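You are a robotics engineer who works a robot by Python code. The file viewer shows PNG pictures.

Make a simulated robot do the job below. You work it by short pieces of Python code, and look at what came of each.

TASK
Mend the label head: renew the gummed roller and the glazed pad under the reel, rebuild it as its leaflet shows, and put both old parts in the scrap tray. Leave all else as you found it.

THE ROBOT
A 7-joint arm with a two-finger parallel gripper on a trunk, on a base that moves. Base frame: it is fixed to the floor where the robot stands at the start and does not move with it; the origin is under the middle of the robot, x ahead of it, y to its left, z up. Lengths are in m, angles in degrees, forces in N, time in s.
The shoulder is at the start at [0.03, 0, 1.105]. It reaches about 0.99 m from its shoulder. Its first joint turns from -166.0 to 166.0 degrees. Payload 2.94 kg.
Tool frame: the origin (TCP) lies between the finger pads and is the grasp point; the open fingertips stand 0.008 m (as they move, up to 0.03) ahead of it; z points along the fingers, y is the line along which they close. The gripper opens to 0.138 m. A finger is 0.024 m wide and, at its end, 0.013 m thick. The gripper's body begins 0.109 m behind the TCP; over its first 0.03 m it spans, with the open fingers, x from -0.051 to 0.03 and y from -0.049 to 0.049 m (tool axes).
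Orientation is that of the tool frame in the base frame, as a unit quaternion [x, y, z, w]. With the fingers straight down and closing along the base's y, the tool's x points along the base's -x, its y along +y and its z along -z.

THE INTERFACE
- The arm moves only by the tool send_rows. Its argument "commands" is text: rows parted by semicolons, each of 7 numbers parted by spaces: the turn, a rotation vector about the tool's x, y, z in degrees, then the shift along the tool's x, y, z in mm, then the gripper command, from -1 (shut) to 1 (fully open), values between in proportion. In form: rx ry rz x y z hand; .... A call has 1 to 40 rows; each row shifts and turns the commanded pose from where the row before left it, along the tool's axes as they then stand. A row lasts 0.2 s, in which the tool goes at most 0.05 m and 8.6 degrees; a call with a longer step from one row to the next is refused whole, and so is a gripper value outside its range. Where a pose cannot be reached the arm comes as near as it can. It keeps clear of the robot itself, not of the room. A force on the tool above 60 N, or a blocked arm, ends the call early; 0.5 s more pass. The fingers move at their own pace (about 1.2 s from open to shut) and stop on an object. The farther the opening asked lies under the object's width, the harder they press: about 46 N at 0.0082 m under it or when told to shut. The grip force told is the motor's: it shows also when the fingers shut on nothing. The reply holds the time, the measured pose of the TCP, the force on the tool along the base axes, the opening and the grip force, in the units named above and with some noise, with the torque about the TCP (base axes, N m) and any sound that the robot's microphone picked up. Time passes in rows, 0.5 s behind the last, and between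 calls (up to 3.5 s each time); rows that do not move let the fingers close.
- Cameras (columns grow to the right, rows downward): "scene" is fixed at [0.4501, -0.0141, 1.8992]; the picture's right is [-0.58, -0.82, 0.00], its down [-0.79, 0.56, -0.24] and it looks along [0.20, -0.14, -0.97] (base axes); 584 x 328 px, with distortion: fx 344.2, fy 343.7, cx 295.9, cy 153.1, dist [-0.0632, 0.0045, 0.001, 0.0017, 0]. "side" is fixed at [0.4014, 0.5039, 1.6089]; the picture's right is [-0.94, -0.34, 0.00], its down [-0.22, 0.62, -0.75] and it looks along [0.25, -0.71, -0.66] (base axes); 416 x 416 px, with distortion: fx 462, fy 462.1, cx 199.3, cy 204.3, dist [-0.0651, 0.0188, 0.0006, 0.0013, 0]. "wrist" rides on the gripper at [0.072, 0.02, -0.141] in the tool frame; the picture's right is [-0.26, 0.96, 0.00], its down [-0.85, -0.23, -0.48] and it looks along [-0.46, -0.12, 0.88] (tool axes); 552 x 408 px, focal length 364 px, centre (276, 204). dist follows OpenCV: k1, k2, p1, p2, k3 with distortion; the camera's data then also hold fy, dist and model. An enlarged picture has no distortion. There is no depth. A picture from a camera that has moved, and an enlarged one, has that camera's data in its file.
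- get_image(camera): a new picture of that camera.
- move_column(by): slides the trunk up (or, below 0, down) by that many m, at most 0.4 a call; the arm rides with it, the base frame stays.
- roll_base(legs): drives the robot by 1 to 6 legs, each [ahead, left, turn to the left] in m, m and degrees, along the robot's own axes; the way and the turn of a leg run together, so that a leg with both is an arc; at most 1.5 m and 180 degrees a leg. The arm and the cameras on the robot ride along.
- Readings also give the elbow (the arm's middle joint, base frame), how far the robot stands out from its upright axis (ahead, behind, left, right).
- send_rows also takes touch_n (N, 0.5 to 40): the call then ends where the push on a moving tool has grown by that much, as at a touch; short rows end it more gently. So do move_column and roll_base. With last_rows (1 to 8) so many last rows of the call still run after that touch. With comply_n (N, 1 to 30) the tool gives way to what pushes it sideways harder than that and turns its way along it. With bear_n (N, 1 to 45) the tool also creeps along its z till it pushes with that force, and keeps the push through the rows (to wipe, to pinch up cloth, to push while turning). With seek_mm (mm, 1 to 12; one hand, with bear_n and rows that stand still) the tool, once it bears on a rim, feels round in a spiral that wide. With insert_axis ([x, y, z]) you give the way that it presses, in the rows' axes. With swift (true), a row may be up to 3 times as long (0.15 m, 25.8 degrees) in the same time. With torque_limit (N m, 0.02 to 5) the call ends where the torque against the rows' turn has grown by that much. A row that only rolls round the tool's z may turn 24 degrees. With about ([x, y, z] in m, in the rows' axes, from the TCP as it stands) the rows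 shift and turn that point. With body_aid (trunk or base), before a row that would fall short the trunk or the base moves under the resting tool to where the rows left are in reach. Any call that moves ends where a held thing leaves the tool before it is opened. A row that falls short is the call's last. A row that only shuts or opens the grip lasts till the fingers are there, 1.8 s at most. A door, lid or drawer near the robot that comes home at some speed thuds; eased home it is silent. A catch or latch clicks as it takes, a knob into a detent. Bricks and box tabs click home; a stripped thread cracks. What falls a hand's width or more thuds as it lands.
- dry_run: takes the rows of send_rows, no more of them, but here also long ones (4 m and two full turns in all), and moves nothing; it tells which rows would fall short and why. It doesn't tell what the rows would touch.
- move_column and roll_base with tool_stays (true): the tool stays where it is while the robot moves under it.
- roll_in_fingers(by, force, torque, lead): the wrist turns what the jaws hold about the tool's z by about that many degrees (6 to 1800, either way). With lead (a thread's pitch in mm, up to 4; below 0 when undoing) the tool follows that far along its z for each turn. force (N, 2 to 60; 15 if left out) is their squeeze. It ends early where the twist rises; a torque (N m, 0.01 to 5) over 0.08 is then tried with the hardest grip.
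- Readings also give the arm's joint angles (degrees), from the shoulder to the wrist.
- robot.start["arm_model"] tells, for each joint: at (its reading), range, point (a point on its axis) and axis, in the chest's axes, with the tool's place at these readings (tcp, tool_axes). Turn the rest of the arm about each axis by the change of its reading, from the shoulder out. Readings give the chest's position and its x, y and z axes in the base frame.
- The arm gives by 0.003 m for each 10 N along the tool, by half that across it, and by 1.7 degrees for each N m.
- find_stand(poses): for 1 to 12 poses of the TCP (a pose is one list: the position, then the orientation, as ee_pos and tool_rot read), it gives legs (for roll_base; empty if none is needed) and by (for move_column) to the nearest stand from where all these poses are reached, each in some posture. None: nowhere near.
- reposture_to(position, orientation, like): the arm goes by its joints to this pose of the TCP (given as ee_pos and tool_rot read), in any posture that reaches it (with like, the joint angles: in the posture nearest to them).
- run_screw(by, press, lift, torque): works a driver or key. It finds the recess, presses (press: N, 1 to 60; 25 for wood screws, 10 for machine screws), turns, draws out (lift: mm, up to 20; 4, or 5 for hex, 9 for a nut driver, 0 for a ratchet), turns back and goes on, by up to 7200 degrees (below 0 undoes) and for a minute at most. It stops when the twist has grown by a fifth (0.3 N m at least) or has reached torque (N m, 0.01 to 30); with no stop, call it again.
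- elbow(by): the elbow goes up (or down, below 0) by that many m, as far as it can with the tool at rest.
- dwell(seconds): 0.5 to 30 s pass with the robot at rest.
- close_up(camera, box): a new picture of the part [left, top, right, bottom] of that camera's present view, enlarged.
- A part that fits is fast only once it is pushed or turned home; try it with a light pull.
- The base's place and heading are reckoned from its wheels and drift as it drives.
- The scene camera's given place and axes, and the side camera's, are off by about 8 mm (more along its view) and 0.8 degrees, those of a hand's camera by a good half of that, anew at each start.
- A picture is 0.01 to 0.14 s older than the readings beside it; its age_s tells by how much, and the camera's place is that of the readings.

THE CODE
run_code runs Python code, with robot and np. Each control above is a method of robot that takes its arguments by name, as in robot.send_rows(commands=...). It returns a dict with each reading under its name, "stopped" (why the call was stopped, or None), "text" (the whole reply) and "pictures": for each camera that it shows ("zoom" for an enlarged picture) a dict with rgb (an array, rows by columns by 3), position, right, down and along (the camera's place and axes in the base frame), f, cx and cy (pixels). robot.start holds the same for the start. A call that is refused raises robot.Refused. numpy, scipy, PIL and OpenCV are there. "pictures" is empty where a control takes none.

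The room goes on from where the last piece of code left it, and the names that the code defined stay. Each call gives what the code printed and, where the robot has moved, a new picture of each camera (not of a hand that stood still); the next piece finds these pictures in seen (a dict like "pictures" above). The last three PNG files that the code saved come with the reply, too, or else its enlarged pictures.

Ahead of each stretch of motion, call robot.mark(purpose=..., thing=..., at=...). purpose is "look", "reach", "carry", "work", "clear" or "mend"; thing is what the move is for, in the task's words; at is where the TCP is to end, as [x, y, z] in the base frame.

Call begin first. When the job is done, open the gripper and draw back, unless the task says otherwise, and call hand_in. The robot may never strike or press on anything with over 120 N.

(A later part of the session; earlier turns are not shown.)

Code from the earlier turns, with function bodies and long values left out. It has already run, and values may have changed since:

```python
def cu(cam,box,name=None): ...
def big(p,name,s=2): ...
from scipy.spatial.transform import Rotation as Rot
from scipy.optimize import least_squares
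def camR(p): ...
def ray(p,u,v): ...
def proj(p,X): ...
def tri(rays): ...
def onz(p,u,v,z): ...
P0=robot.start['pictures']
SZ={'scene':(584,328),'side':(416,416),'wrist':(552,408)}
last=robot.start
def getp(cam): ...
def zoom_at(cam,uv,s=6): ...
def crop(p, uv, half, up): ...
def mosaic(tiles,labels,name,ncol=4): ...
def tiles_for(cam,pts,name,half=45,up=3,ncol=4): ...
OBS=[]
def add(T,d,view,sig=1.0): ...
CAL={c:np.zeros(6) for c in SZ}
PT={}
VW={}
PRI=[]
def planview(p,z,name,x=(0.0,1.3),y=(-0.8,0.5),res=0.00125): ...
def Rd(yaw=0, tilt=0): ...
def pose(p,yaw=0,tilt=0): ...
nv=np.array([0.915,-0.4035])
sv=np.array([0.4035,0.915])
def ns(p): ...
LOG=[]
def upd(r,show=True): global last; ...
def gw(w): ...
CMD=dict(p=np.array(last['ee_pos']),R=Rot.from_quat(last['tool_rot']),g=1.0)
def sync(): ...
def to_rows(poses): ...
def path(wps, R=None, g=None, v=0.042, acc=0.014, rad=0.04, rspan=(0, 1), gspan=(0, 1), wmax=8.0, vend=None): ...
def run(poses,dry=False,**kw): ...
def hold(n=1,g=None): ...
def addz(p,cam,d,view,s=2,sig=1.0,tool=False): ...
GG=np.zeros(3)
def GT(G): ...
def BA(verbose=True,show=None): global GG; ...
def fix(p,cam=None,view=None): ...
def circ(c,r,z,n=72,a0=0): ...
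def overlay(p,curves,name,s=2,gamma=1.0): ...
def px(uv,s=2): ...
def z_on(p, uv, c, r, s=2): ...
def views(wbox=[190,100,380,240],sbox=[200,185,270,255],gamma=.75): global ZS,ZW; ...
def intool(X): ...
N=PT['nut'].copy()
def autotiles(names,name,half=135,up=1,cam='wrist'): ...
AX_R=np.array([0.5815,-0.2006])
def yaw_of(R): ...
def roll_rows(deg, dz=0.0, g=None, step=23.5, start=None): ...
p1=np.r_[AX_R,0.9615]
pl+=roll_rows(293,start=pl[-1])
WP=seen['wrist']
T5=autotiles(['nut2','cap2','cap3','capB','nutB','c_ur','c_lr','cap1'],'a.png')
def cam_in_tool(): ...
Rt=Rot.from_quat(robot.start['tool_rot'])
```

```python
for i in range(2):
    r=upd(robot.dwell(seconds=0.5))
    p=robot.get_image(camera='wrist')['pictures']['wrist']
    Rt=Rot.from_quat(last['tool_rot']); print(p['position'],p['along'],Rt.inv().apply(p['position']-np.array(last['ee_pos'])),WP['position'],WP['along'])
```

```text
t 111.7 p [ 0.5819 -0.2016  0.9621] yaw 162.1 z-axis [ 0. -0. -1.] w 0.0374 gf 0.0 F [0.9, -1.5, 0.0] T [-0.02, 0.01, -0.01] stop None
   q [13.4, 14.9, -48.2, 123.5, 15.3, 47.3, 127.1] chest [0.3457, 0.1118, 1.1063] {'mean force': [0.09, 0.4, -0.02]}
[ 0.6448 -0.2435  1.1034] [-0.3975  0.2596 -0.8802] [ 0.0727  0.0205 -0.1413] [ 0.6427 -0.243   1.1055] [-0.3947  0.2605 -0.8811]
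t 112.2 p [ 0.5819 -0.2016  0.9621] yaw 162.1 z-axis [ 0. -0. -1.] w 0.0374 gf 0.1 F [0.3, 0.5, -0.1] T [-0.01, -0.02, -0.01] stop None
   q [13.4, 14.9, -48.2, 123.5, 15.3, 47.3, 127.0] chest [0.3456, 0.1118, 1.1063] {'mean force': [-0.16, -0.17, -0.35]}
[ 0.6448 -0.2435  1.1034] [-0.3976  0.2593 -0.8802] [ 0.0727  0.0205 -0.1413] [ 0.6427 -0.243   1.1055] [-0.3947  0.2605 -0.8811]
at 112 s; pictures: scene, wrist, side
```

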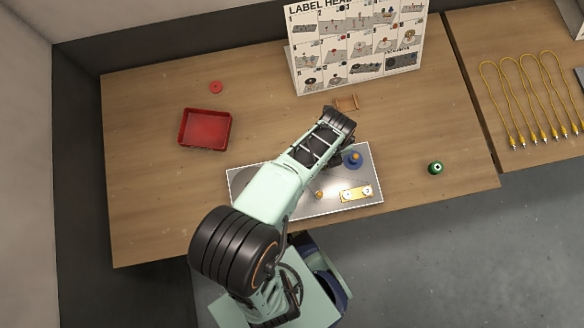

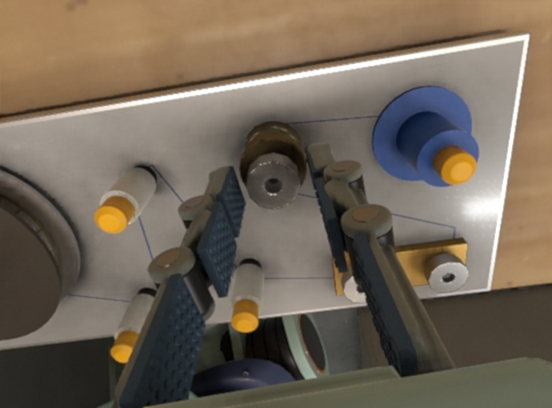

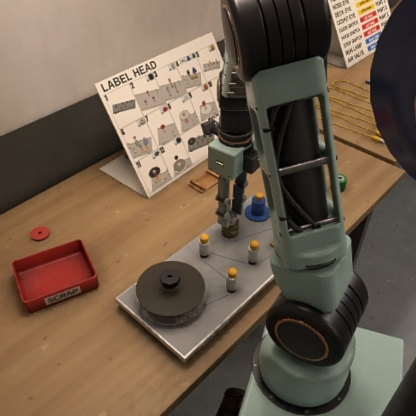

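```python
az=np.radians(15.27); tl=np.radians(28.52)
al=np.array([-np.sin(tl)*np.cos(az),-np.sin(tl)*np.sin(az),np.cos(tl)]); ri=np.array([-np.sin(az),np.cos(az),0]); Rct=np.c_[ri,np.cross(al,ri),al]; tct=np.array([0.0724,0.0198,-0.1413])
def tool_from_cam(R,o): Rt=R@Rct.T; return o-Rt@tct,Rt
mp={}
for o in OBS:
    if 'sg' in o and o['cam']=='wrist': mp[tuple(o['ee'])]=tool_from_cam(o['R'],o['o'])
for o in OBS:
    if 'sg' in o and tuple(o['ee']) in mp: o['ee'],o['Rt']=mp[tuple(o['ee'])]
for k,v in mp.items(): print(np.array(k),v[0],v[1][:,2])
OBS[:]=[o for o in OBS if o['view']!='w5']
WP=seen['wrist']; print(tool_from_cam(camR(WP),WP['position']))
T5=autotiles(['nut2','cap2','cap3','capB','nutB','c_ur','c_lr'],'a.png')
```

```text
[ 0.5836 -0.2033  0.9999] [ 0.5838 -0.2037  1.    ] [ 0.0023  0.0004 -1.    ]
[ 0.5823 -0.2013  0.9564] [ 0.5813 -0.201   0.9574] [ 0.0004  0.0028 -1.    ]
[ 0.5816 -0.2005  0.9605] [ 0.5807 -0.2015  0.9609] [-0.0152  0.0079 -0.9999]
(array([ 0.5823, -0.2027,  0.9619]), array([[ 0.9515, -0.3075,  0.0023],
       [-0.3075, -0.9515, -0.0023],
       [ 0.0029,  0.0014, -1.    ]]))
at 112 s; pictures: a.png
```

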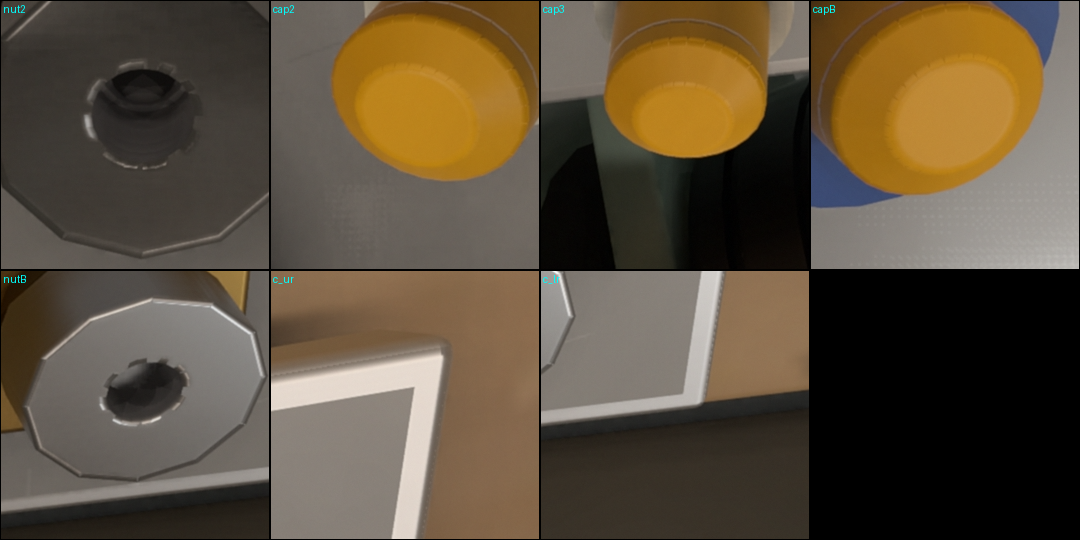

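```python
add(T5,dict(nut2=(143,116),cap2=(417,116),cap3=(683,117),capB=(954,115),nutB=(145,393),c_ur=(414,387),c_lr=(684,394)),'w5',sig=1.5)
RD={'w0':robot.start,'w1':LOG[0],'w2':LOG[1],'w3':LOG[2],'w4':LOG[4],'w5':last}
RD={k:(np.array(v['ee_pos']),Rot.from_quat(v['tool_rot']).as_matrix()) for k,v in RD.items()}
CG={}
for o in OBS:
    if o['cam']=='wrist': CG[o['view']]=(o['o'],o['R'])
Rs=Rot.from_matrix([RD[v][1].T@CG[v][1] for v in RD]); Rct=Rs.mean().as_matrix()
tt=np.array([RD[v][1].T@(CG[v][0]-RD[v][0]) for v in RD]); print(tt*1000); tct=np.array([0.0724,0.020,-0.1414]); print(Rct)
for o in OBS:
    if 'sg' in o:
        o['tv']=o['view'] if o['cam']=='wrist' else min(RD,key=lambda v:np.linalg.norm(RD[v][0]-o['ee'])+np.abs(RD[v][1]-o['Rt']).max())
VW={}
def base_tool(v):
    p2,R2=tool_from_cam(CG[v][1],CG[v][0]); p1,R1=RD[v]
    return (p1+p2)/2,Rot.from_matrix([R1,R2]).mean().as_matrix()
def mount(c): return Rct@Rot.from_rotvec(c[3:]).as_matrix(), tct+Rct@c[:3]
def BA(verbose=True,show=None):
    global GG
    from collections import Counter
    for o in OBS:
        if o['cam']=='wrist' and o['view'] not in CG: CG[o['view']]=(o['o'],o['R'])
    cnt=Counter(o['k'] for o in OBS)
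    for n,a,v,s in PRI: cnt[n]+=1
    keys=[k for k in cnt if cnt[k]>=2 and any(o['k']==k for o in OBS)]
    obs=[o for o in OBS if o['k'] in keys]
    views=sorted({o['view'] for o in obs if o['cam']=='wrist'}); B={v:base_tool(v) for v in views}
    for k in keys:
        if k not in PT:
            o=[o for o in obs if o['k']==k][0]; d=o['R']@np.r_[o['xy'],1]; PT[k]=o['o']+d*(0.9-o['o'][2])/d[2]
    cams=list(SZ); FX={c:[(o['R'],o['o']) for o in obs if o['cam']==c][0] for c in ('scene','side')}
    x0=np.r_[np.concatenate([CAL[c] for c in cams]),np.concatenate([PT[k] for k in keys]),np.concatenate([VW.get(v,np.zeros(6)) for v in views]),GG]
    def un(x):
        C={c:x[6*i:6*i+6] for i,c in enumerate(cams)}; n=18
        P={k:x[n+3*i:n+3*i+3] for i,k in enumerate(keys)}; n+=3*len(keys)
        V={v:x[n+6*i:n+6*i+6] for i,v in enumerate(views)}
        return C,P,V,x[-3:]
    def res(x):
        C,P,V,G=un(x); r=[]; M={}; TT={}; Rg,tg=GT(G); Rm,tm=mount(C['wrist'])
        dR=Rot.from_rotvec([V[v][3:] for v in views]).as_matrix()
        for v,d in zip(views,dR):
            p,R=B[v][0]+V[v][:3],d@B[v][1]
            if v=='w0': p,R=Rg@p+tg,Rg@R
            TT[v]=p,R; M[v]=R@Rm,p+R@tm
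        for c in FX:
            R,t=FX[c]; M[c]=Rg@R@Rot.from_rotvec(C[c][3:]).as_matrix(),Rg@(t+R@C[c][:3])+tg
        for o in obs:
            R,t=M[o['view']]; X=P[o['k']]
            if 'sg' in o: X=TT[o['tv']][0]+TT[o['tv']][1]@(X*o['sg'])
            y=(X-t)@R
            r+=list((y[:2]/y[2]-o['xy'])/o['sig'])
        for c in cams:
            s=0.55 if c=='wrist' else 1
            r+=list(C[c][:3]/(np.array([.005,.005,.009])*s))+list(C[c][3:]/(np.radians(.5)*s))
        for v in views: r+=list(V[v][:3]/0.0005)+list(V[v][3:]/np.radians(0.08))
        r+=list(G/np.array([.008,.008,.015]))
        for grp in (['cap1','cap2','cap3'],['c_ll','c_ul','c_lr','c_ur','v1','v2'],['nutA','nutB']):
            g=[k for k in grp if k in P]
            for k in g[1:]: r.append((P[k][2]-P[g[0]][2])/0.0003)
        for n,a,v,s in PRI:
            if n in P: r.append((P[n][a]-v)/s)
        return np.array(r)
    s=least_squares(res,x0,x_scale=0.001)
    C,P,V,GG=un(s.x); CAL.update(C); PT.update(P); VW.update(V)
    cov=np.linalg.pinv(s.jac.T@s.jac); sd=np.sqrt(np.diag(cov))
    if verbose:
        print('cost',s.cost,len(s.fun)-len(x0),'G',GG)
        for i,c in enumerate(cams): print(c,C[c][:3]*1000,np.degrees(C[c][3:]),'sd',sd[6*i:6*i+3]*1000)
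        for i,k in enumerate(keys):
            if show is None or k in show: print(k,P[k],sd[18+3*i:21+3*i]*1000)
        for i,o in enumerate(obs):
            e=s.fun[2*i:2*i+2]
            if np.abs(e).max()>2.5: print('  out',o['view'],o['k'],e)
def toolv(v): p,R=base_tool(v); return p+VW[v][:3],Rot.from_rotvec(VW[v][3:]).as_matrix()@R
def withtool(p,tp,tR):
    Rm,tm=mount(CAL['wrist']); q=dict(p); q['position']=tp+tR@tm; q['right'],q['down'],q['along']=(tR@Rm).T; return q
_fix=fix
def fix(p,cam=None,view=None):
    cam=cam or p['cam']
    if cam!='wrist': return _fix(p,cam)
    if view in VW: return withtool(p,*toolv(view))
    p2,R2=tool_from_cam(camR(p),np.array(p['position'])); R1=Rot.from_quat(last['tool_rot']).as_matrix()
    return withtool(p,(p2+np.array(last['ee_pos']))/2,Rot.from_matrix([R1,R2]).mean().as_matrix())
def toolcam(p): return withtool(p,np.zeros(3),np.eye(3))
BA()
for v in sorted(VW):
    p,R=toolv(v); p2,R2=tool_from_cam(CG[v][1],CG[v][0])
    print(v,p,R[:2,2],'reading err',(RD[v][0]-p)*1000,'cam err',(p2-p)*1000)
p,R=toolv('w5'); print(R.T@(PT['nut2']-p)*1000)
```

```text
[[  73.2437   19.5462 -141.2538]
 [  72.9445   20.4456 -142.5544]
 [  71.8515   19.5297 -141.5089]
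 [  72.6765   18.8107 -142.5   ]
 [  72.6906   20.9404 -141.968 ]
 [  72.7497   20.4816 -141.3   ]]
[[-0.2628 -0.8486 -0.4592]
 [ 0.9649 -0.2311 -0.125 ]
 [-0.     -0.4759  0.8795]]
cost 23.704503746376055 110 G [0.0022 0.0012 0.0001]
scene [1.1482 3.7356 2.206 ] [ 0.2546 -0.1126  0.1302] sd [2.5302 2.8435 3.449 ]
side [5.3147 2.9086 0.5889] [ 0.1263 -0.0518  0.1431] sd [1.985  2.9458 2.6601]
wrist [-0.3042 -1.1186 -8.0917] [-0.1327  0.2916 -0.1359] sd [0.2382 1.5423 2.8059]
knob [0.6353 0.0079 0.9544] [0.5118 0.528  3.2505]
nut [ 0.5815 -0.2009  0.9379] [0.2575 0.2869 3.2674]
capB [ 0.54   -0.283   0.9477] [0.356  0.3742 3.2533]
cap1 [ 0.5329 -0.0507  0.9475] [0.4167 0.4231 3.2343]
cap2 [ 0.6125 -0.1184  0.9476] [0.2797 0.2975 3.2362]
cap3 [ 0.5127 -0.1345  0.9475] [0.346  0.3147 3.2366]
pad [ 0.9976 -0.0766  0.8664] [1.3975 0.8737 3.7138]
green [ 0.3756 -0.4773  0.8942] [0.8609 1.4763 3.6817]
c_ll [0.5667 0.1155 0.8899] [0.635  0.7448 3.2848]
c_ul [0.733  0.0424 0.8899] [0.5506 0.5799 3.2972]
v1 [ 0.5698 -0.175   0.8899] [0.2662 0.2651 3.2882]
c_ur [ 0.5593 -0.3525  0.8899] [0.4208 0.5417 3.2919]
c_lr [ 0.3931 -0.2794  0.89  ] [0.5872 0.5226 3.2846]
nutA [ 0.4667 -0.2015  0.9119] [0.411  0.3444 3.2595]
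nutB [ 0.4425 -0.2563  0.9119] [0.4926 0.4188 3.263 ]
v2 [ 0.4621 -0.2775  0.8899] [0.4895 0.5029 3.297 ]
Tpd45 [ 0.0137  0.0361 -0.0084] [0.3442 0.1947 3.2527]
Tpm45 [ 0.013   0.0373 -0.0475] [0.6731 0.2258 3.311 ]
Ttip45 [0.0119 0.023  0.0288] [0.202  0.1958 3.2693]
Tpd36 [ 0.0134  0.0316 -0.0079] [0.5534 0.1783 3.3763]
Tpm36 [ 0.0131  0.0328 -0.0475] [0.8263 0.2083 3.4   ]
Ttip36 [0.0118 0.0182 0.0287] [0.2047 0.1921 3.2763]
nut2 [ 0.5815 -0.2008  0.9431] [0.2646 0.2809 3.2568]
Tpd42 [ 0.0135  0.0347 -0.0081] [0.7957 0.2149 3.5301]
w0 [ 0.4148 -0.1219  1.1112] [-0.0005  0.0001] reading err [ 0.2083  0.269  -0.4046] cam err [-0.4075 -0.2594 -0.4228]
w1 [ 0.7602 -0.01    1.1117] [-0.0016 -0.0005] reading err [ 0.4607 -0.2063 -0.6864] cam err [0.0879 0.1028 0.575 ]
w2 [ 0.5837 -0.2042  0.9993] [ 0.0023 -0.0009] reading err [-0.129   0.923   0.6375] cam err [-0.0183  0.1715  0.7973]
w3 [ 0.5815 -0.2007  0.9565] [0.     0.0001] reading err [ 0.8041 -0.6321 -0.0768] cam err [-0.3938 -0.6577  0.9492]
w4 [ 0.582  -0.2014  0.9612] [-0.0167  0.0099] reading err [-0.3797  0.8773 -0.6675] cam err [-1.0617  0.1956 -0.1956]
w5 [ 0.5817 -0.2016  0.9623] [ 0.0007 -0.0001] reading err [ 0.1688 -0.009  -0.1872] cam err [ 0.4783 -0.7557 -0.3953]
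[-0.4397 -0.6794 19.1606]
at 112 s; pictures: none, as the robot has not moved
```

```python
AX_R=PT['nut2'][:2].copy()
CMD['p']=toolv('w5')[0].copy()
p1=np.r_[AX_R,CMD['p'][2]]; g=gw(0.0232)
pl=[(p1,CMD['R'],gw(0.033)),(p1,CMD['R'],g),(p1,CMD['R'],g)]
pl+=roll_rows(-300,dz=0.0011,start=pl[-1])
pe,Re,_=pl[-1]
pl+=[(pe+[0,0,0.0012],Re,g)]*3
robot.mark(purpose='work',thing="roller's nut",at=list(pl[-1][0]))
try:
    r=run(pl)
except robot.Refused as e: print('refused',e)
```

```text
t 116.7 p [ 0.5815 -0.202   0.9643] yaw 102.0 z-axis [-0.0028 -0.0003 -1.    ] w 0.0262 gf 13.0 F [-0.6, 0.4, 0.6] T [0.03, 0.0, -0.01] stop None
   q [51.9, 10.3, -5.0, 123.4, 1.0, 46.4, -159.4] chest [0.3456, 0.1118, 1.1063] {'mean force': [0.39, -0.03, -0.22], "joints allow a turn about the tool's z of": [360.0, -10.0]}
   rows 20 err mm [-0.0361 -1.1884 -0.2872] deg [-0.0167  0.1612  0.218 ]
at 117 s; pictures: scene, wrist, side
```

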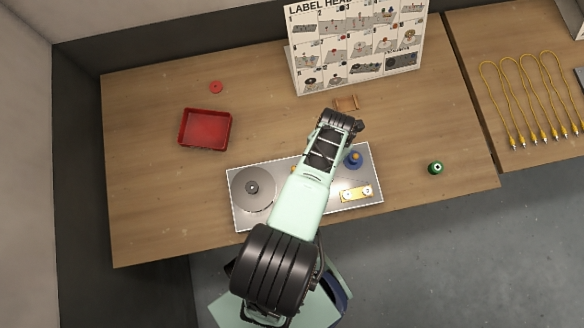

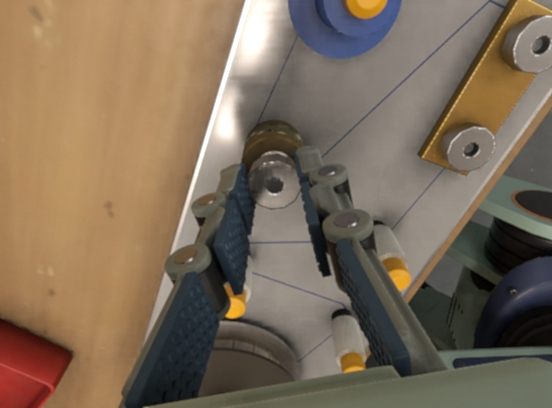

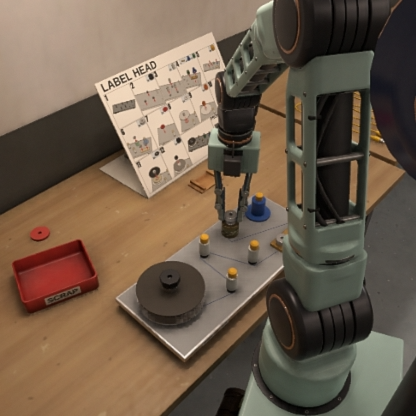

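```python
Wf,Sf=views()
cs=[circ(N,.0138,N[2]+.005+.0023,12,6+20)]
overlay(Wf,cs,'a.png',gamma=.7); overlay(Sf,cs,'b.png',gamma=.7)
```

```text
at 117 s; pictures: a.png, b.png
```

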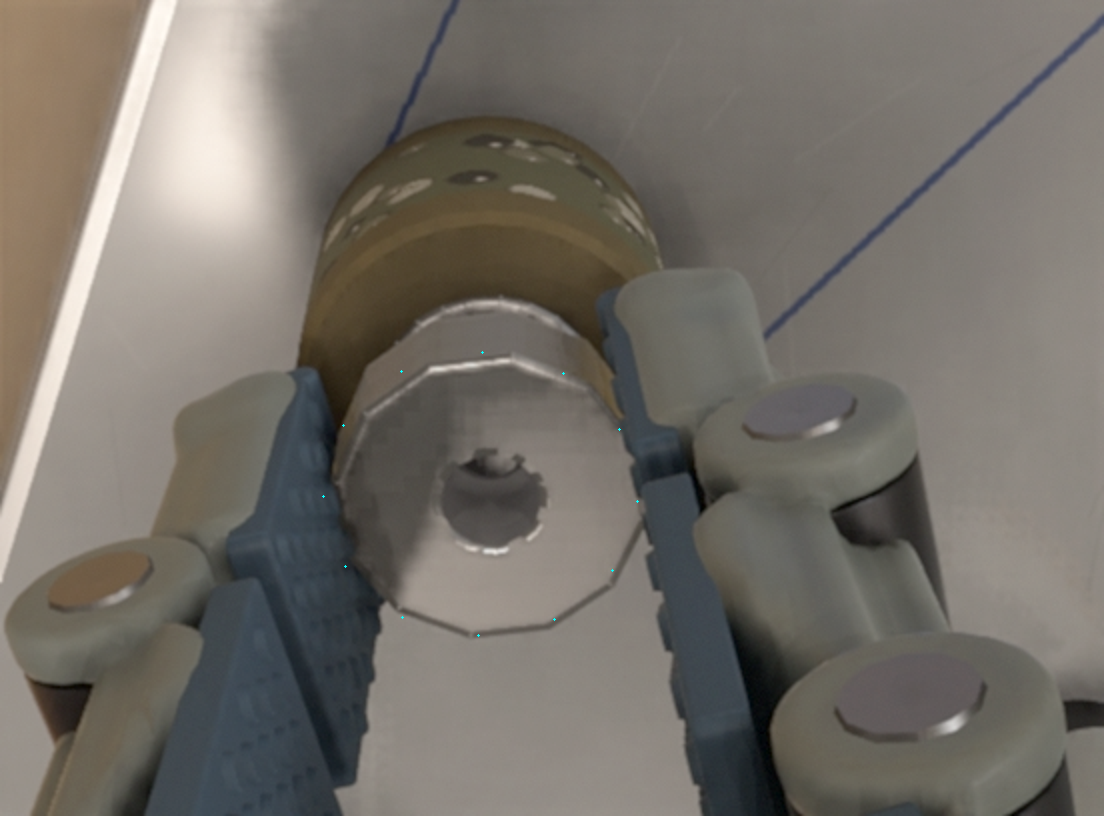

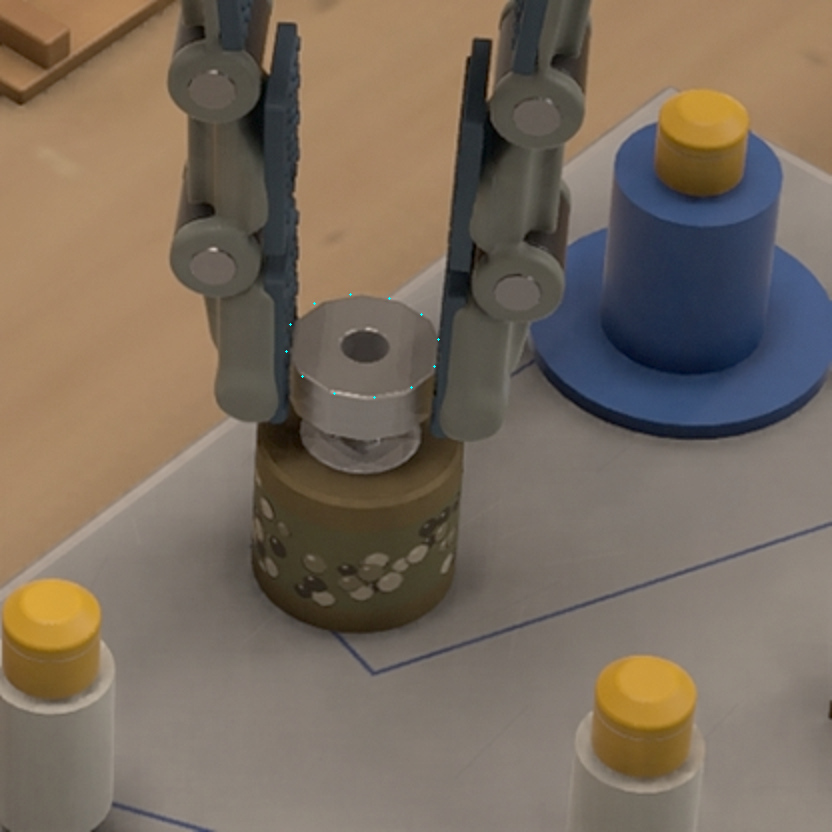

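```python
def xy(n,s): return n*nv+s*sv
NUT_FREE_Z=CMD['p'][2]
NUT_AT=xy(0.715,0.05); ZT=0.8605
p0=CMD['p'].copy()
tgt=np.r_[NUT_AT,ZT+0.0295+0.007]
pl=path([p0+[0,0,0.035],np.r_[NUT_AT,p0[2]+0.025],tgt],R=Rd(36),rspan=(0.1,0.9),rad=0.025,v=0.03,acc=0.01)
robot.mark(purpose='carry',thing="roller's nut",at=list(np.r_[NUT_AT,ZT+0.0295]))
r=run(pl)
def down(d,step=0.003,**kw):
    n=int(np.ceil(abs(d)/step)); return run([(CMD['p']+[0,0,-d*(i+1)/n],CMD['R'],CMD['g']) for i in range(n)],**kw)
r=down(0.014,step=0.002,touch_n=3)
print(r['text'])
```

```text
t 118.6 p [ 0.6557 -0.2352  0.9901] yaw 68.2 z-axis [-0.0072 -0.0001 -1.    ] w 0.0235 gf 0.1 F [-0.2, 0.2, -0.2] T [0.0, 0.05, 0.04] stop stopped in row 8: the held thing left the tool; the commanded pose is now the measured one
   q [45.1, 17.6, -6.9, 108.0, 2.3, 54.7, -121.3] chest [0.3456, 0.1119, 1.1063] {"joints allow a turn about the tool's z of": [340.0, -60.0], 'stopped in row 8': 'the held thing left the tool; the commanded pose is now the measured one'}
   rows 12 err mm [-18.7      7.5525  93.1   ] deg [ 0.1132  0.403  32.238 ]
t 120.4 p [ 0.6558 -0.2335  0.9748] yaw 68.4 z-axis [-0.0072 -0.0001 -1.    ] w 0.0235 gf 0.1 F [-0.4, -0.7, -0.2] T [0.02, 0.01, -0.03] stop None
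   q [45.1, 18.9, -6.8, 108.9, 2.5, 52.7, -121.4] chest [0.3457, 0.1118, 1.1063] {"joints allow a turn about the tool's z of": [340.0, -60.0]}
   rows 7 err mm [ 0.1  1.7 -1.3] deg [0.0006 0.0001 0.1592]
t: 120.4
ee_pos: [0.6558, -0.2335, 0.9748]
tool_rot: [-0.562, 0.827, 0.002, -0.003]
wrist_force: [-0.4, -0.7, -0.2]
wrist_torque: [0.02, 0.01, -0.03]
width: 0.0235
grasp_force: 0.1
joint angles: [45.1, 18.9, -6.8, 108.9, 2.5, 52.7, -121.4]
elbow: [0.4782, 0.0057, 1.4358]
joints allow a turn about the tool's z of: [340.0, -60.0]
trunk travel left (down, up): [-0.325, 0.129]
robot x, y, heading: [0.345, 0.1119, 0.3]
stands out: [0.366, 0.283, 0.283, 0.43]
chest position: [0.3457, 0.1118, 1.1063]
chest axes: [[1.0, 0.0008, -0.0001], [-0.0008, 1.0, 0.0001], [0.0001, -0.0001, 1.0]]
at 120 s; pictures: scene, wrist, side
```

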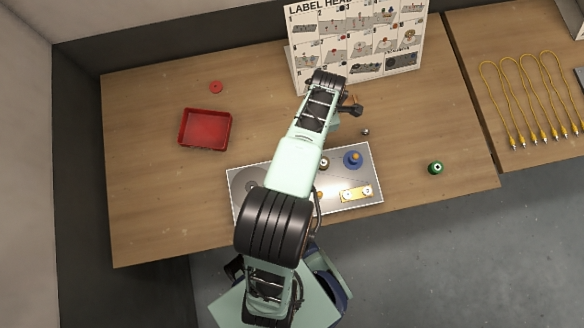

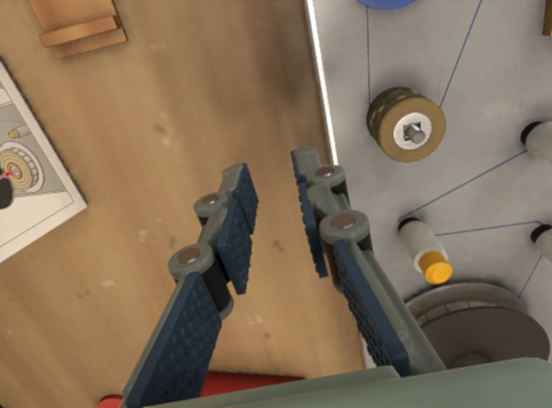

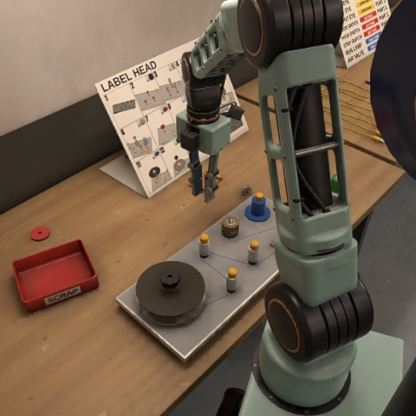

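```python
big(cu('scene',[315,95,412,150]),'a.png',2)
big(cu('side',[195,165,265,235]),'b.png',2)
ZW=cu('wrist',[355,75,465,170]); big(ZW,'c.png',2)
print([ (k,v) for k,v in LOG[-2].items() if k=='text'])
```

```text
[('text', "t: 118.6\nee_pos: [0.6557, -0.2352, 0.9901]\ntool_rot: [-0.561, 0.828, 0.002, -0.003]\nwrist_force: [-0.2, 0.2, -0.2]\nwrist_torque: [0.0, 0.05, 0.04]\nwidth: 0.0235\ngrasp_force: 0.1\njoint angles: [45.1, 17.6, -6.9, 108.0, 2.3, 54.7, -121.3]\nelbow: [0.4729, 0.0111, 1.4374]\njoints allow a turn about the tool's z of: [340.0, -60.0]\ntrunk travel left (down, up): [-0.325, 0.129]\nrobot x, y, heading: [0.3449, 0.112, 0.3]\nstands out: [0.366, 0.283, 0.283, 0.43]\nchest position: [0.3456, 0.1119, 1.1063]\nchest axes: [[1.0, 0.0008, -0.0001], [-0.0008, 1.0, 0.0], [0.0001, 0.0, 1.0]]\nstopped in row 8: the held thing left the tool; the commanded pose is now the measured one")]
at 120 s; pictures: a.png, b.png, c.png
```

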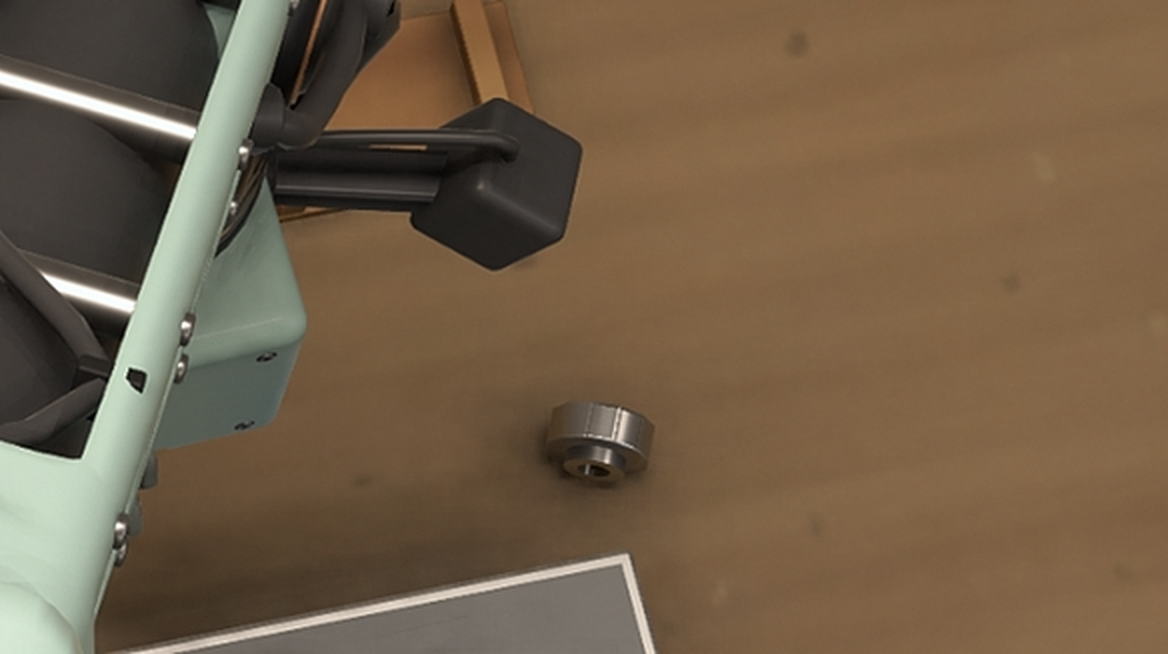

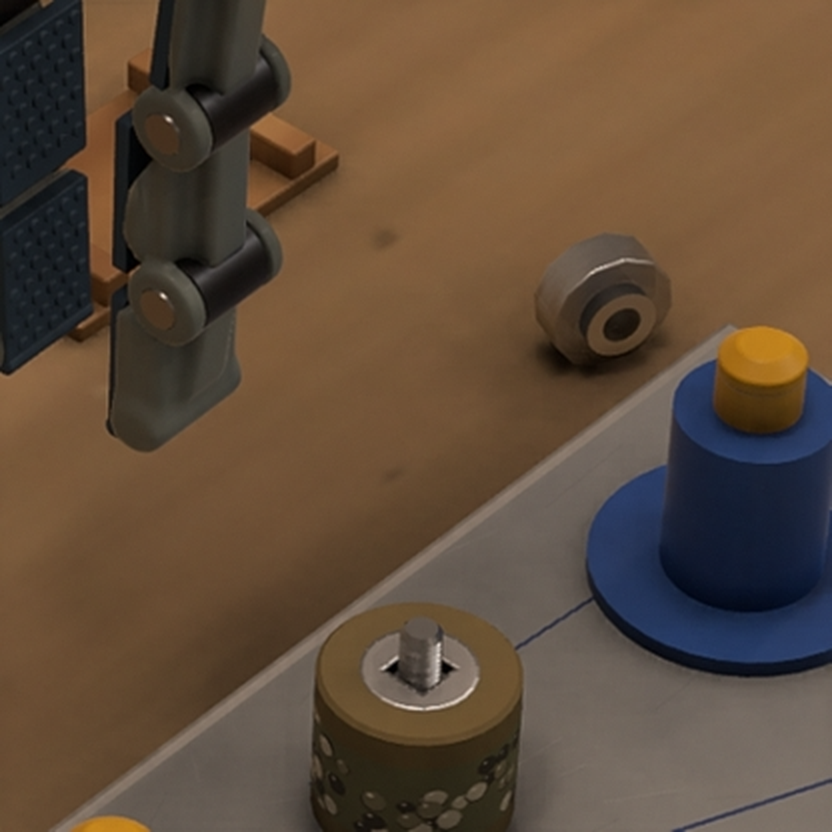

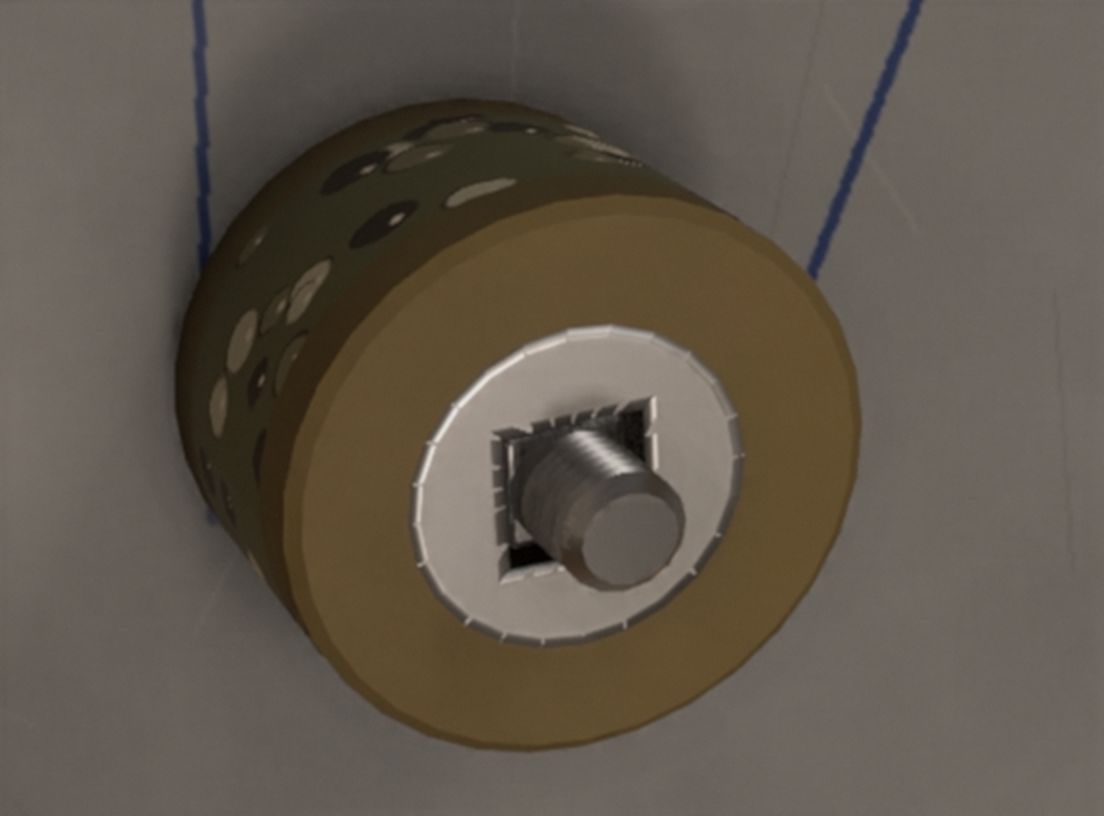

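```python
ZC=cu('scene',[315,95,412,150]); ZS=cu('side',[195,165,265,235])
Cf=fix(ZC,'scene'); Sf=fix(ZS,'side'); Wf=fix(ZW,'wrist')
H,e=tri([ray(Cf,*px((594,469))),ray(Sf,*px((622,324)))]); print('collar face',H,e,ns(H))
print('plate corner',ns(PT['c_ur']),ns(PT['c_ul']),ns(PT['c_ll']),ns(PT['c_lr']))
# stud top and old roller's square
St,e=tri([ray(Wf,*px((629,539))),ray(Sf,*px((421,629)))]); print('stud top',St,e)
Rt_,e=tri([ray(Wf,*px((577,485))),ray(Sf,*px((421,670)))]); print('roller top',Rt_,e)
sq=[onz(Wf,*px(uv),Rt_[2]) for uv in [(492,431),(655,398),(501,581)]]
for a in sq[1:]:
    d=a-sq[0]; print(np.linalg.norm(d)*1000,np.degrees(np.arctan2(d[1],d[0]))%90)
def nutcurves(H,azd,rv=.0136,hb=.0045,hh=.010,rc=.007,ph=15):
    a=np.array([np.cos(np.radians(azd)),np.sin(np.radians(azd)),0]); b=np.array([-a[1],a[0],0]); z=np.array([0,0,1.])
    def ring(off,r,n,ph=0):
        t=np.radians(ph)+np.linspace(0,2*np.pi,n+1); V=H+a*off+r*(np.outer(np.cos(t),b)+np.outer(np.sin(t),z))
        return np.concatenate([np.linspace(V[i],V[i+1],4)[:-1] for i in range(n)])
    return [ring(0,rc,12),ring(hb,rv,12,ph),ring(hb+hh,rv,12,ph)]
Z2=cu('scene',[345,120,385,143]); Z3=cu('side',[230,175,265,210])
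cs=nutcurves(H,-42)
overlay(fix(Z2,'scene'),cs,'a.png',gamma=.7); overlay(fix(Z3,'side'),cs,'b.png',gamma=.7)
```

```text
collar face [ 0.5855 -0.3684  0.8734] [np.float64(0.1), np.float64(0.1)] [ 0.6844 -0.1008]
plate corner [ 0.654  -0.0969] [0.6536 0.3346] [0.4719 0.3343] [ 0.4725 -0.097 ]
stud top [ 0.5819 -0.201   0.9336] [np.float64(0.2), np.float64(0.2)]
roller top [ 0.5815 -0.2012  0.9233] [np.float64(0.3), np.float64(0.3)]
10.523880284869497 65.25883380962262
10.496349619259176 66.07669206665177
at 120 s; pictures: a.png, b.png
```

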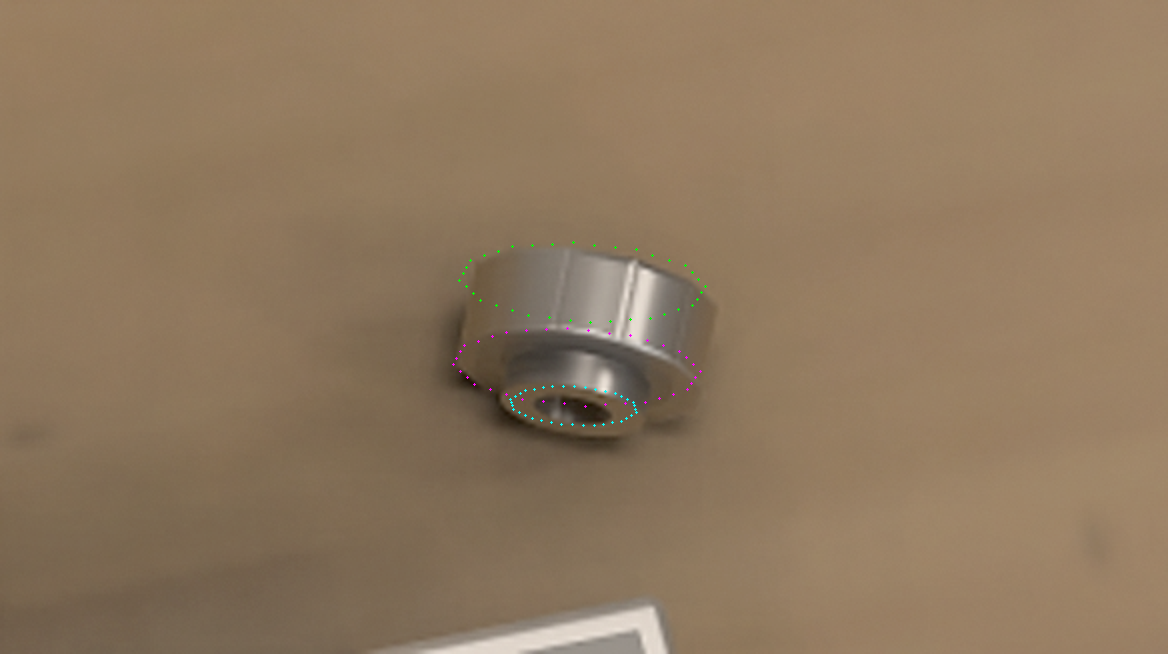

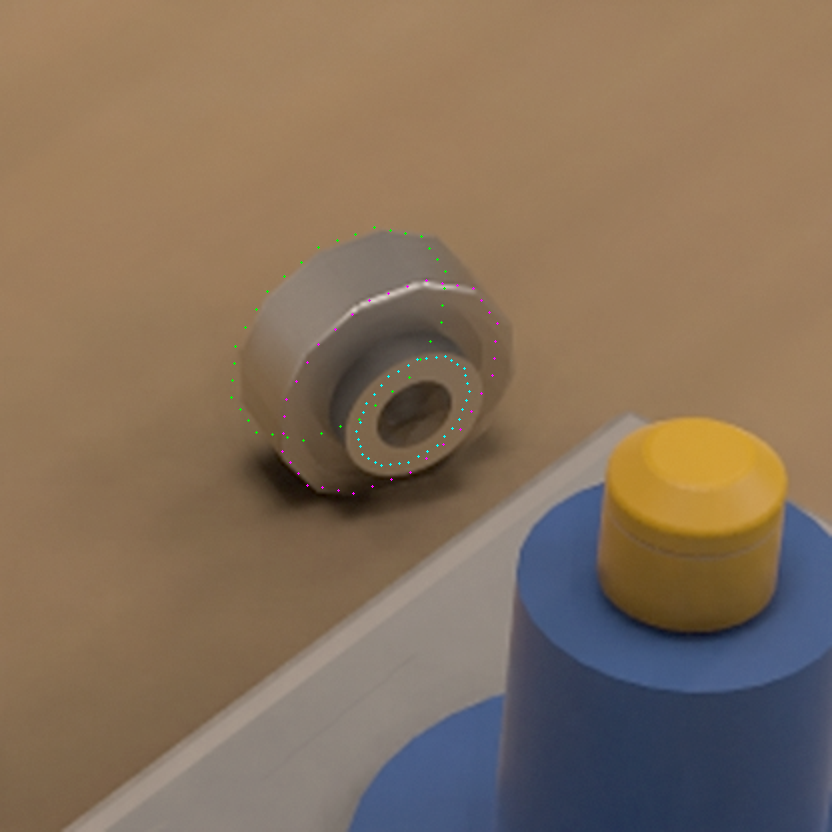

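```python
NUT_H=H.copy()
def regview(name):
    RD[name]=(np.array(last['ee_pos']),Rot.from_quat(last['tool_rot']).as_matrix())
regview('w6')
addz(ZW,'wrist',{'stud':(629,539),'rtop':(577,485)},'w6',sig=2); addz(ZS,'side',{'stud':(421,629),'rtop':(421,670)},'side',sig=1.5)
addz(ZS,'side',{'nutH':(622,324)},'side'); addz(ZC,'scene',{'nutH':(594,469)},'scene')
PT['stud']=St; PT['rtop']=Rt_; PT['nutH']=H
BA(show=['stud','rtop','nut','nutH','green'])
def believe(v):
    p,R=toolv(v); CMD['p']=p.copy(); CMD['R']=Rot.from_matrix(R); print('belief',p,R[:,2],yaw_of(CMD['R']))
believe('w6')
tgt=np.r_[AX_R,0.929]
pl=path([np.r_[AX_R,0.99],tgt],R=Rd(25),g=gw(0.054),rspan=(0,0.65),gspan=(0,0.5),rad=0.03,v=0.03,acc=0.01)
print(np.array([q[0] for q in pl]))
```

```text
cost 23.927001392574304 113 G [0.0022 0.0012 0.0001]
scene [1.0937 3.8428 2.1427] [ 0.2592 -0.1126  0.119 ] sd [2.5262 2.833  3.4468]
side [5.384  2.9834 0.4983] [ 0.1273 -0.058   0.1372] sd [1.9693 2.941  2.6556]
wrist [-0.3303 -1.1621 -8.1039] [-0.1333  0.3007 -0.1447] sd [0.2348 1.541  2.8059]
nut [ 0.5816 -0.2009  0.9378] [0.2465 0.2865 3.267 ]
green [ 0.3757 -0.4774  0.8942] [0.849  1.4706 3.6805]
stud [ 0.5818 -0.201   0.9335] [0.4085 0.5374 3.3062]
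rtop [ 0.5815 -0.2012  0.9233] [0.4114 0.5366 3.3174]
nutH [ 0.5856 -0.3684  0.8733] [0.5822 1.0524 3.6868]
belief [ 0.6554 -0.2342  0.9759] [-0.0067  0.0002 -1.    ] 68.38202193914695
[[ 0.6495 -0.2316  0.977 ]
 [ 0.6364 -0.2256  0.9795]
 [ 0.6234 -0.2197  0.982 ]
 [ 0.6103 -0.2138  0.9845]
 [ 0.5971 -0.2078  0.9853]
 [ 0.5859 -0.2028  0.9783]
 [ 0.5817 -0.2009  0.9647]
 [ 0.5815 -0.2008  0.9501]
 [ 0.5815 -0.2008  0.9356]
 [ 0.5815 -0.2008  0.929 ]]
at 120 s; pictures: none, as the robot has not moved
```

```python
robot.mark(purpose='reach',thing='gummed roller',at=list(tgt))
r=run(pl+[pl[-1]])
ZW=cu('wrist',[170,120,400,290]); ZS=cu('side',[195,180,275,260])
Wt=toolcam(ZW)
cs=[circ([0,0],.0187,0.929-0.9233),circ([0,0],.010,0.929-0.9233),circ([0,0],.0028,0.929-0.9335)]
overlay(Wt,cs,'a.png',gamma=.7); big(ZS,'b.png')
```

```text
t 122.8 p [ 0.582  -0.2006  0.9281] yaw 25.4 z-axis [ 0.0015  0.0024 -1.    ] w 0.0544 gf 0.1 F [-0.6, 0.2, 0.0] T [-0.01, 0.0, 0.03] stop None
   q [43.7, 14.7, -14.4, 125.5, 5.7, 40.6, -87.2] chest [0.3456, 0.1118, 1.1063] {"joints allow a turn about the tool's z of": [310.0, -90.0]}
   rows 11 err mm [ 0.4639  0.2116 -0.9   ] deg [ 0.1366 -0.087   0.4055]
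at 123 s; pictures: scene, wrist, side, a.png, b.png
```

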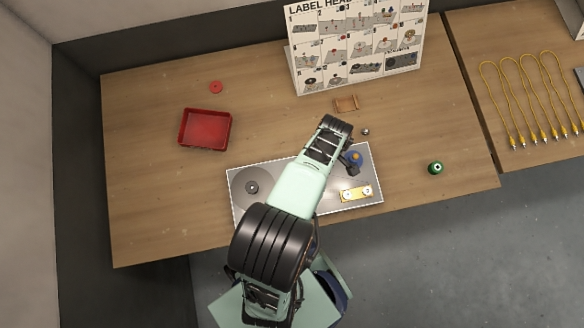

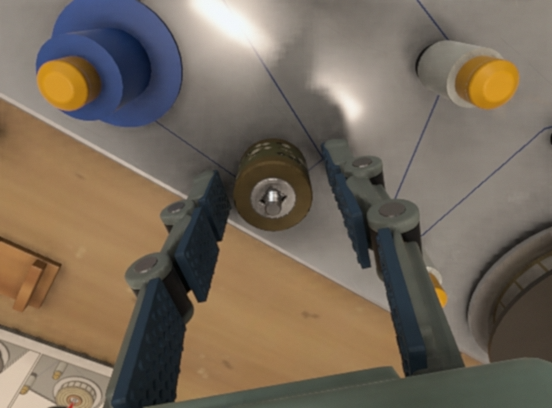

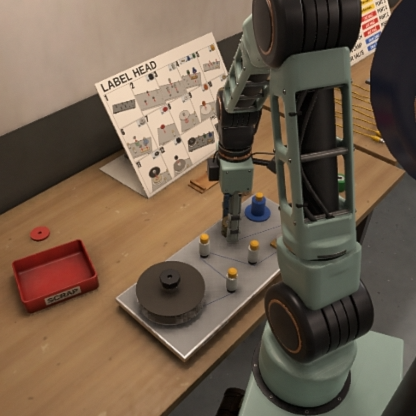

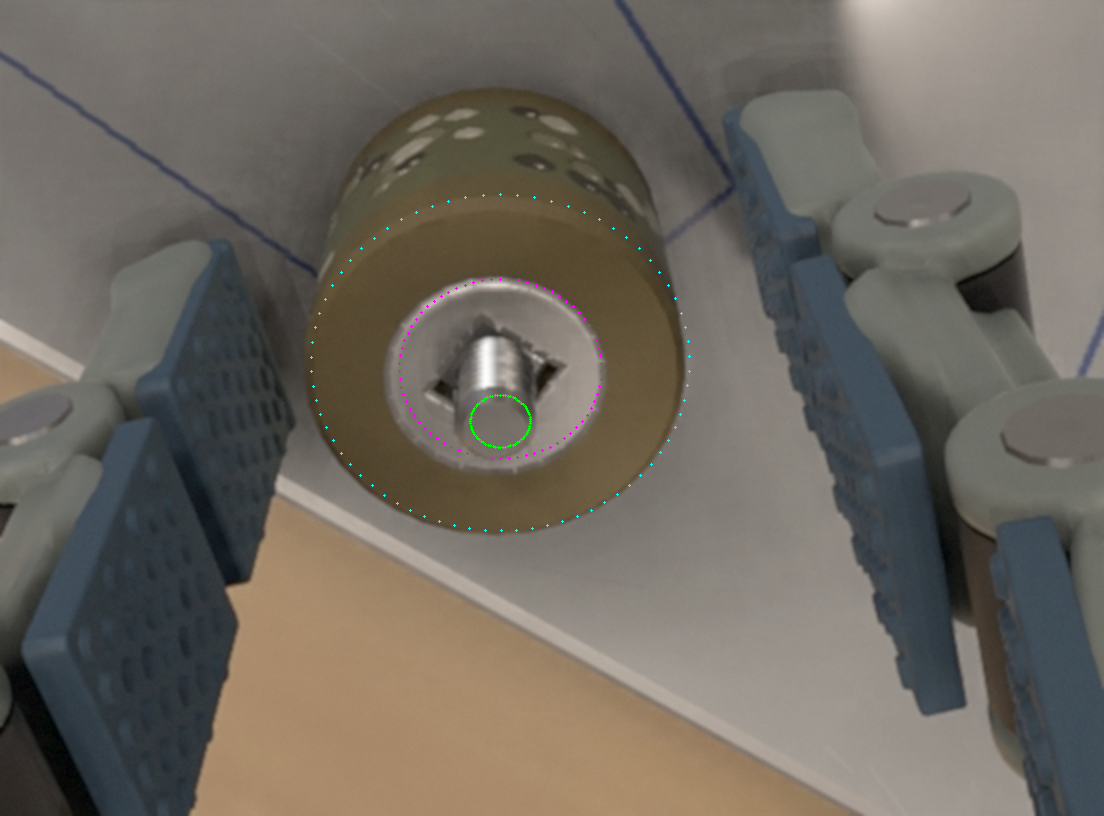

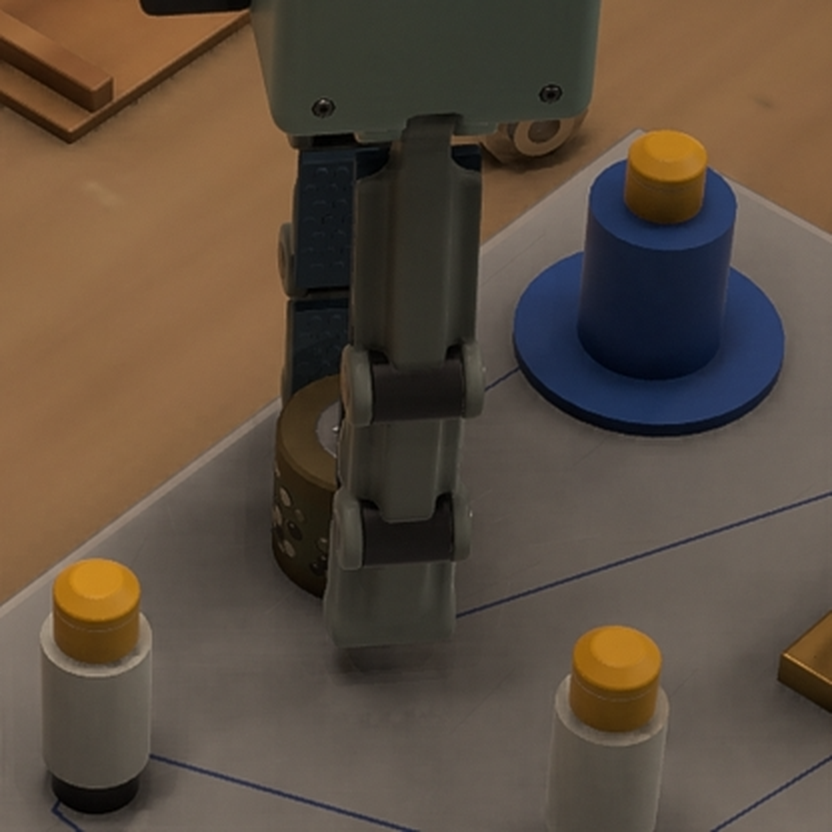

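```python
def shift_belief(d): CMD['p']=CMD['p']+np.array(d)
ty=CMD['R'].as_matrix()[:,1]
shift_belief(ty*0.0005+[0,0,-0.0006])
CMD['R']=Rot.from_euler('z',0.3,degrees=True)*CMD['R']
p1=np.r_[AX_R,CMD['p'][2]]
robot.mark(purpose='work',thing='gummed roller',at=list(p1+[0,0,0.056]))
r=run([(p1,CMD['R'],gw(0.044)),(p1,CMD['R'],gw(0.030)),(p1,CMD['R'],gw(0.030))])
if r['grasp_force']>20:
    r=down(-0.056,step=0.005,touch_n=20)
ZW=cu('wrist',[170,80,400,250]); ZS=cu('side',[195,170,275,250]); big(ZW,'a.png'); big(ZS,'b.png')
```

```text
t 124.0 p [ 0.5808 -0.2015  0.9277] yaw 25.3 z-axis [ 0.0082 -0.0002 -1.    ] w 0.0378 gf 39.1 F [0.7, 0.3, -0.5] T [0.03, -0.04, -0.03] stop None
   q [43.9, 14.5, -14.3, 125.7, 6.0, 40.1, -87.6] chest [0.3457, 0.1118, 1.1063] {'mean force': [0.28, 0.0, 0.4], "joints allow a turn about the tool's z of": [310.0, -90.0]}
   rows 3 err mm [-0.7361 -0.6884 -0.7   ] deg [-0.0114 -0.4722 -0.0063]
t 126.8 p [ 0.5815 -0.1999  0.9853] yaw 25.3 z-axis [ 0.0082 -0.0002 -1.    ] w 0.0378 gf 39.8 F [-0.5, 0.3, -1.3] T [0.01, 0.01, -0.03] stop None
   q [42.8, 8.0, -15.0, 122.3, 3.2, 49.6, -84.9] chest [0.3456, 0.1118, 1.1063] {"joints allow a turn about the tool's z of": [310.0, -90.0]}
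   rows 12 err mm [-0.0361  0.9116  0.9   ] deg [-0.0114 -0.4722 -0.0063]
at 127 s; pictures: scene, wrist, side, a.png, b.png
```

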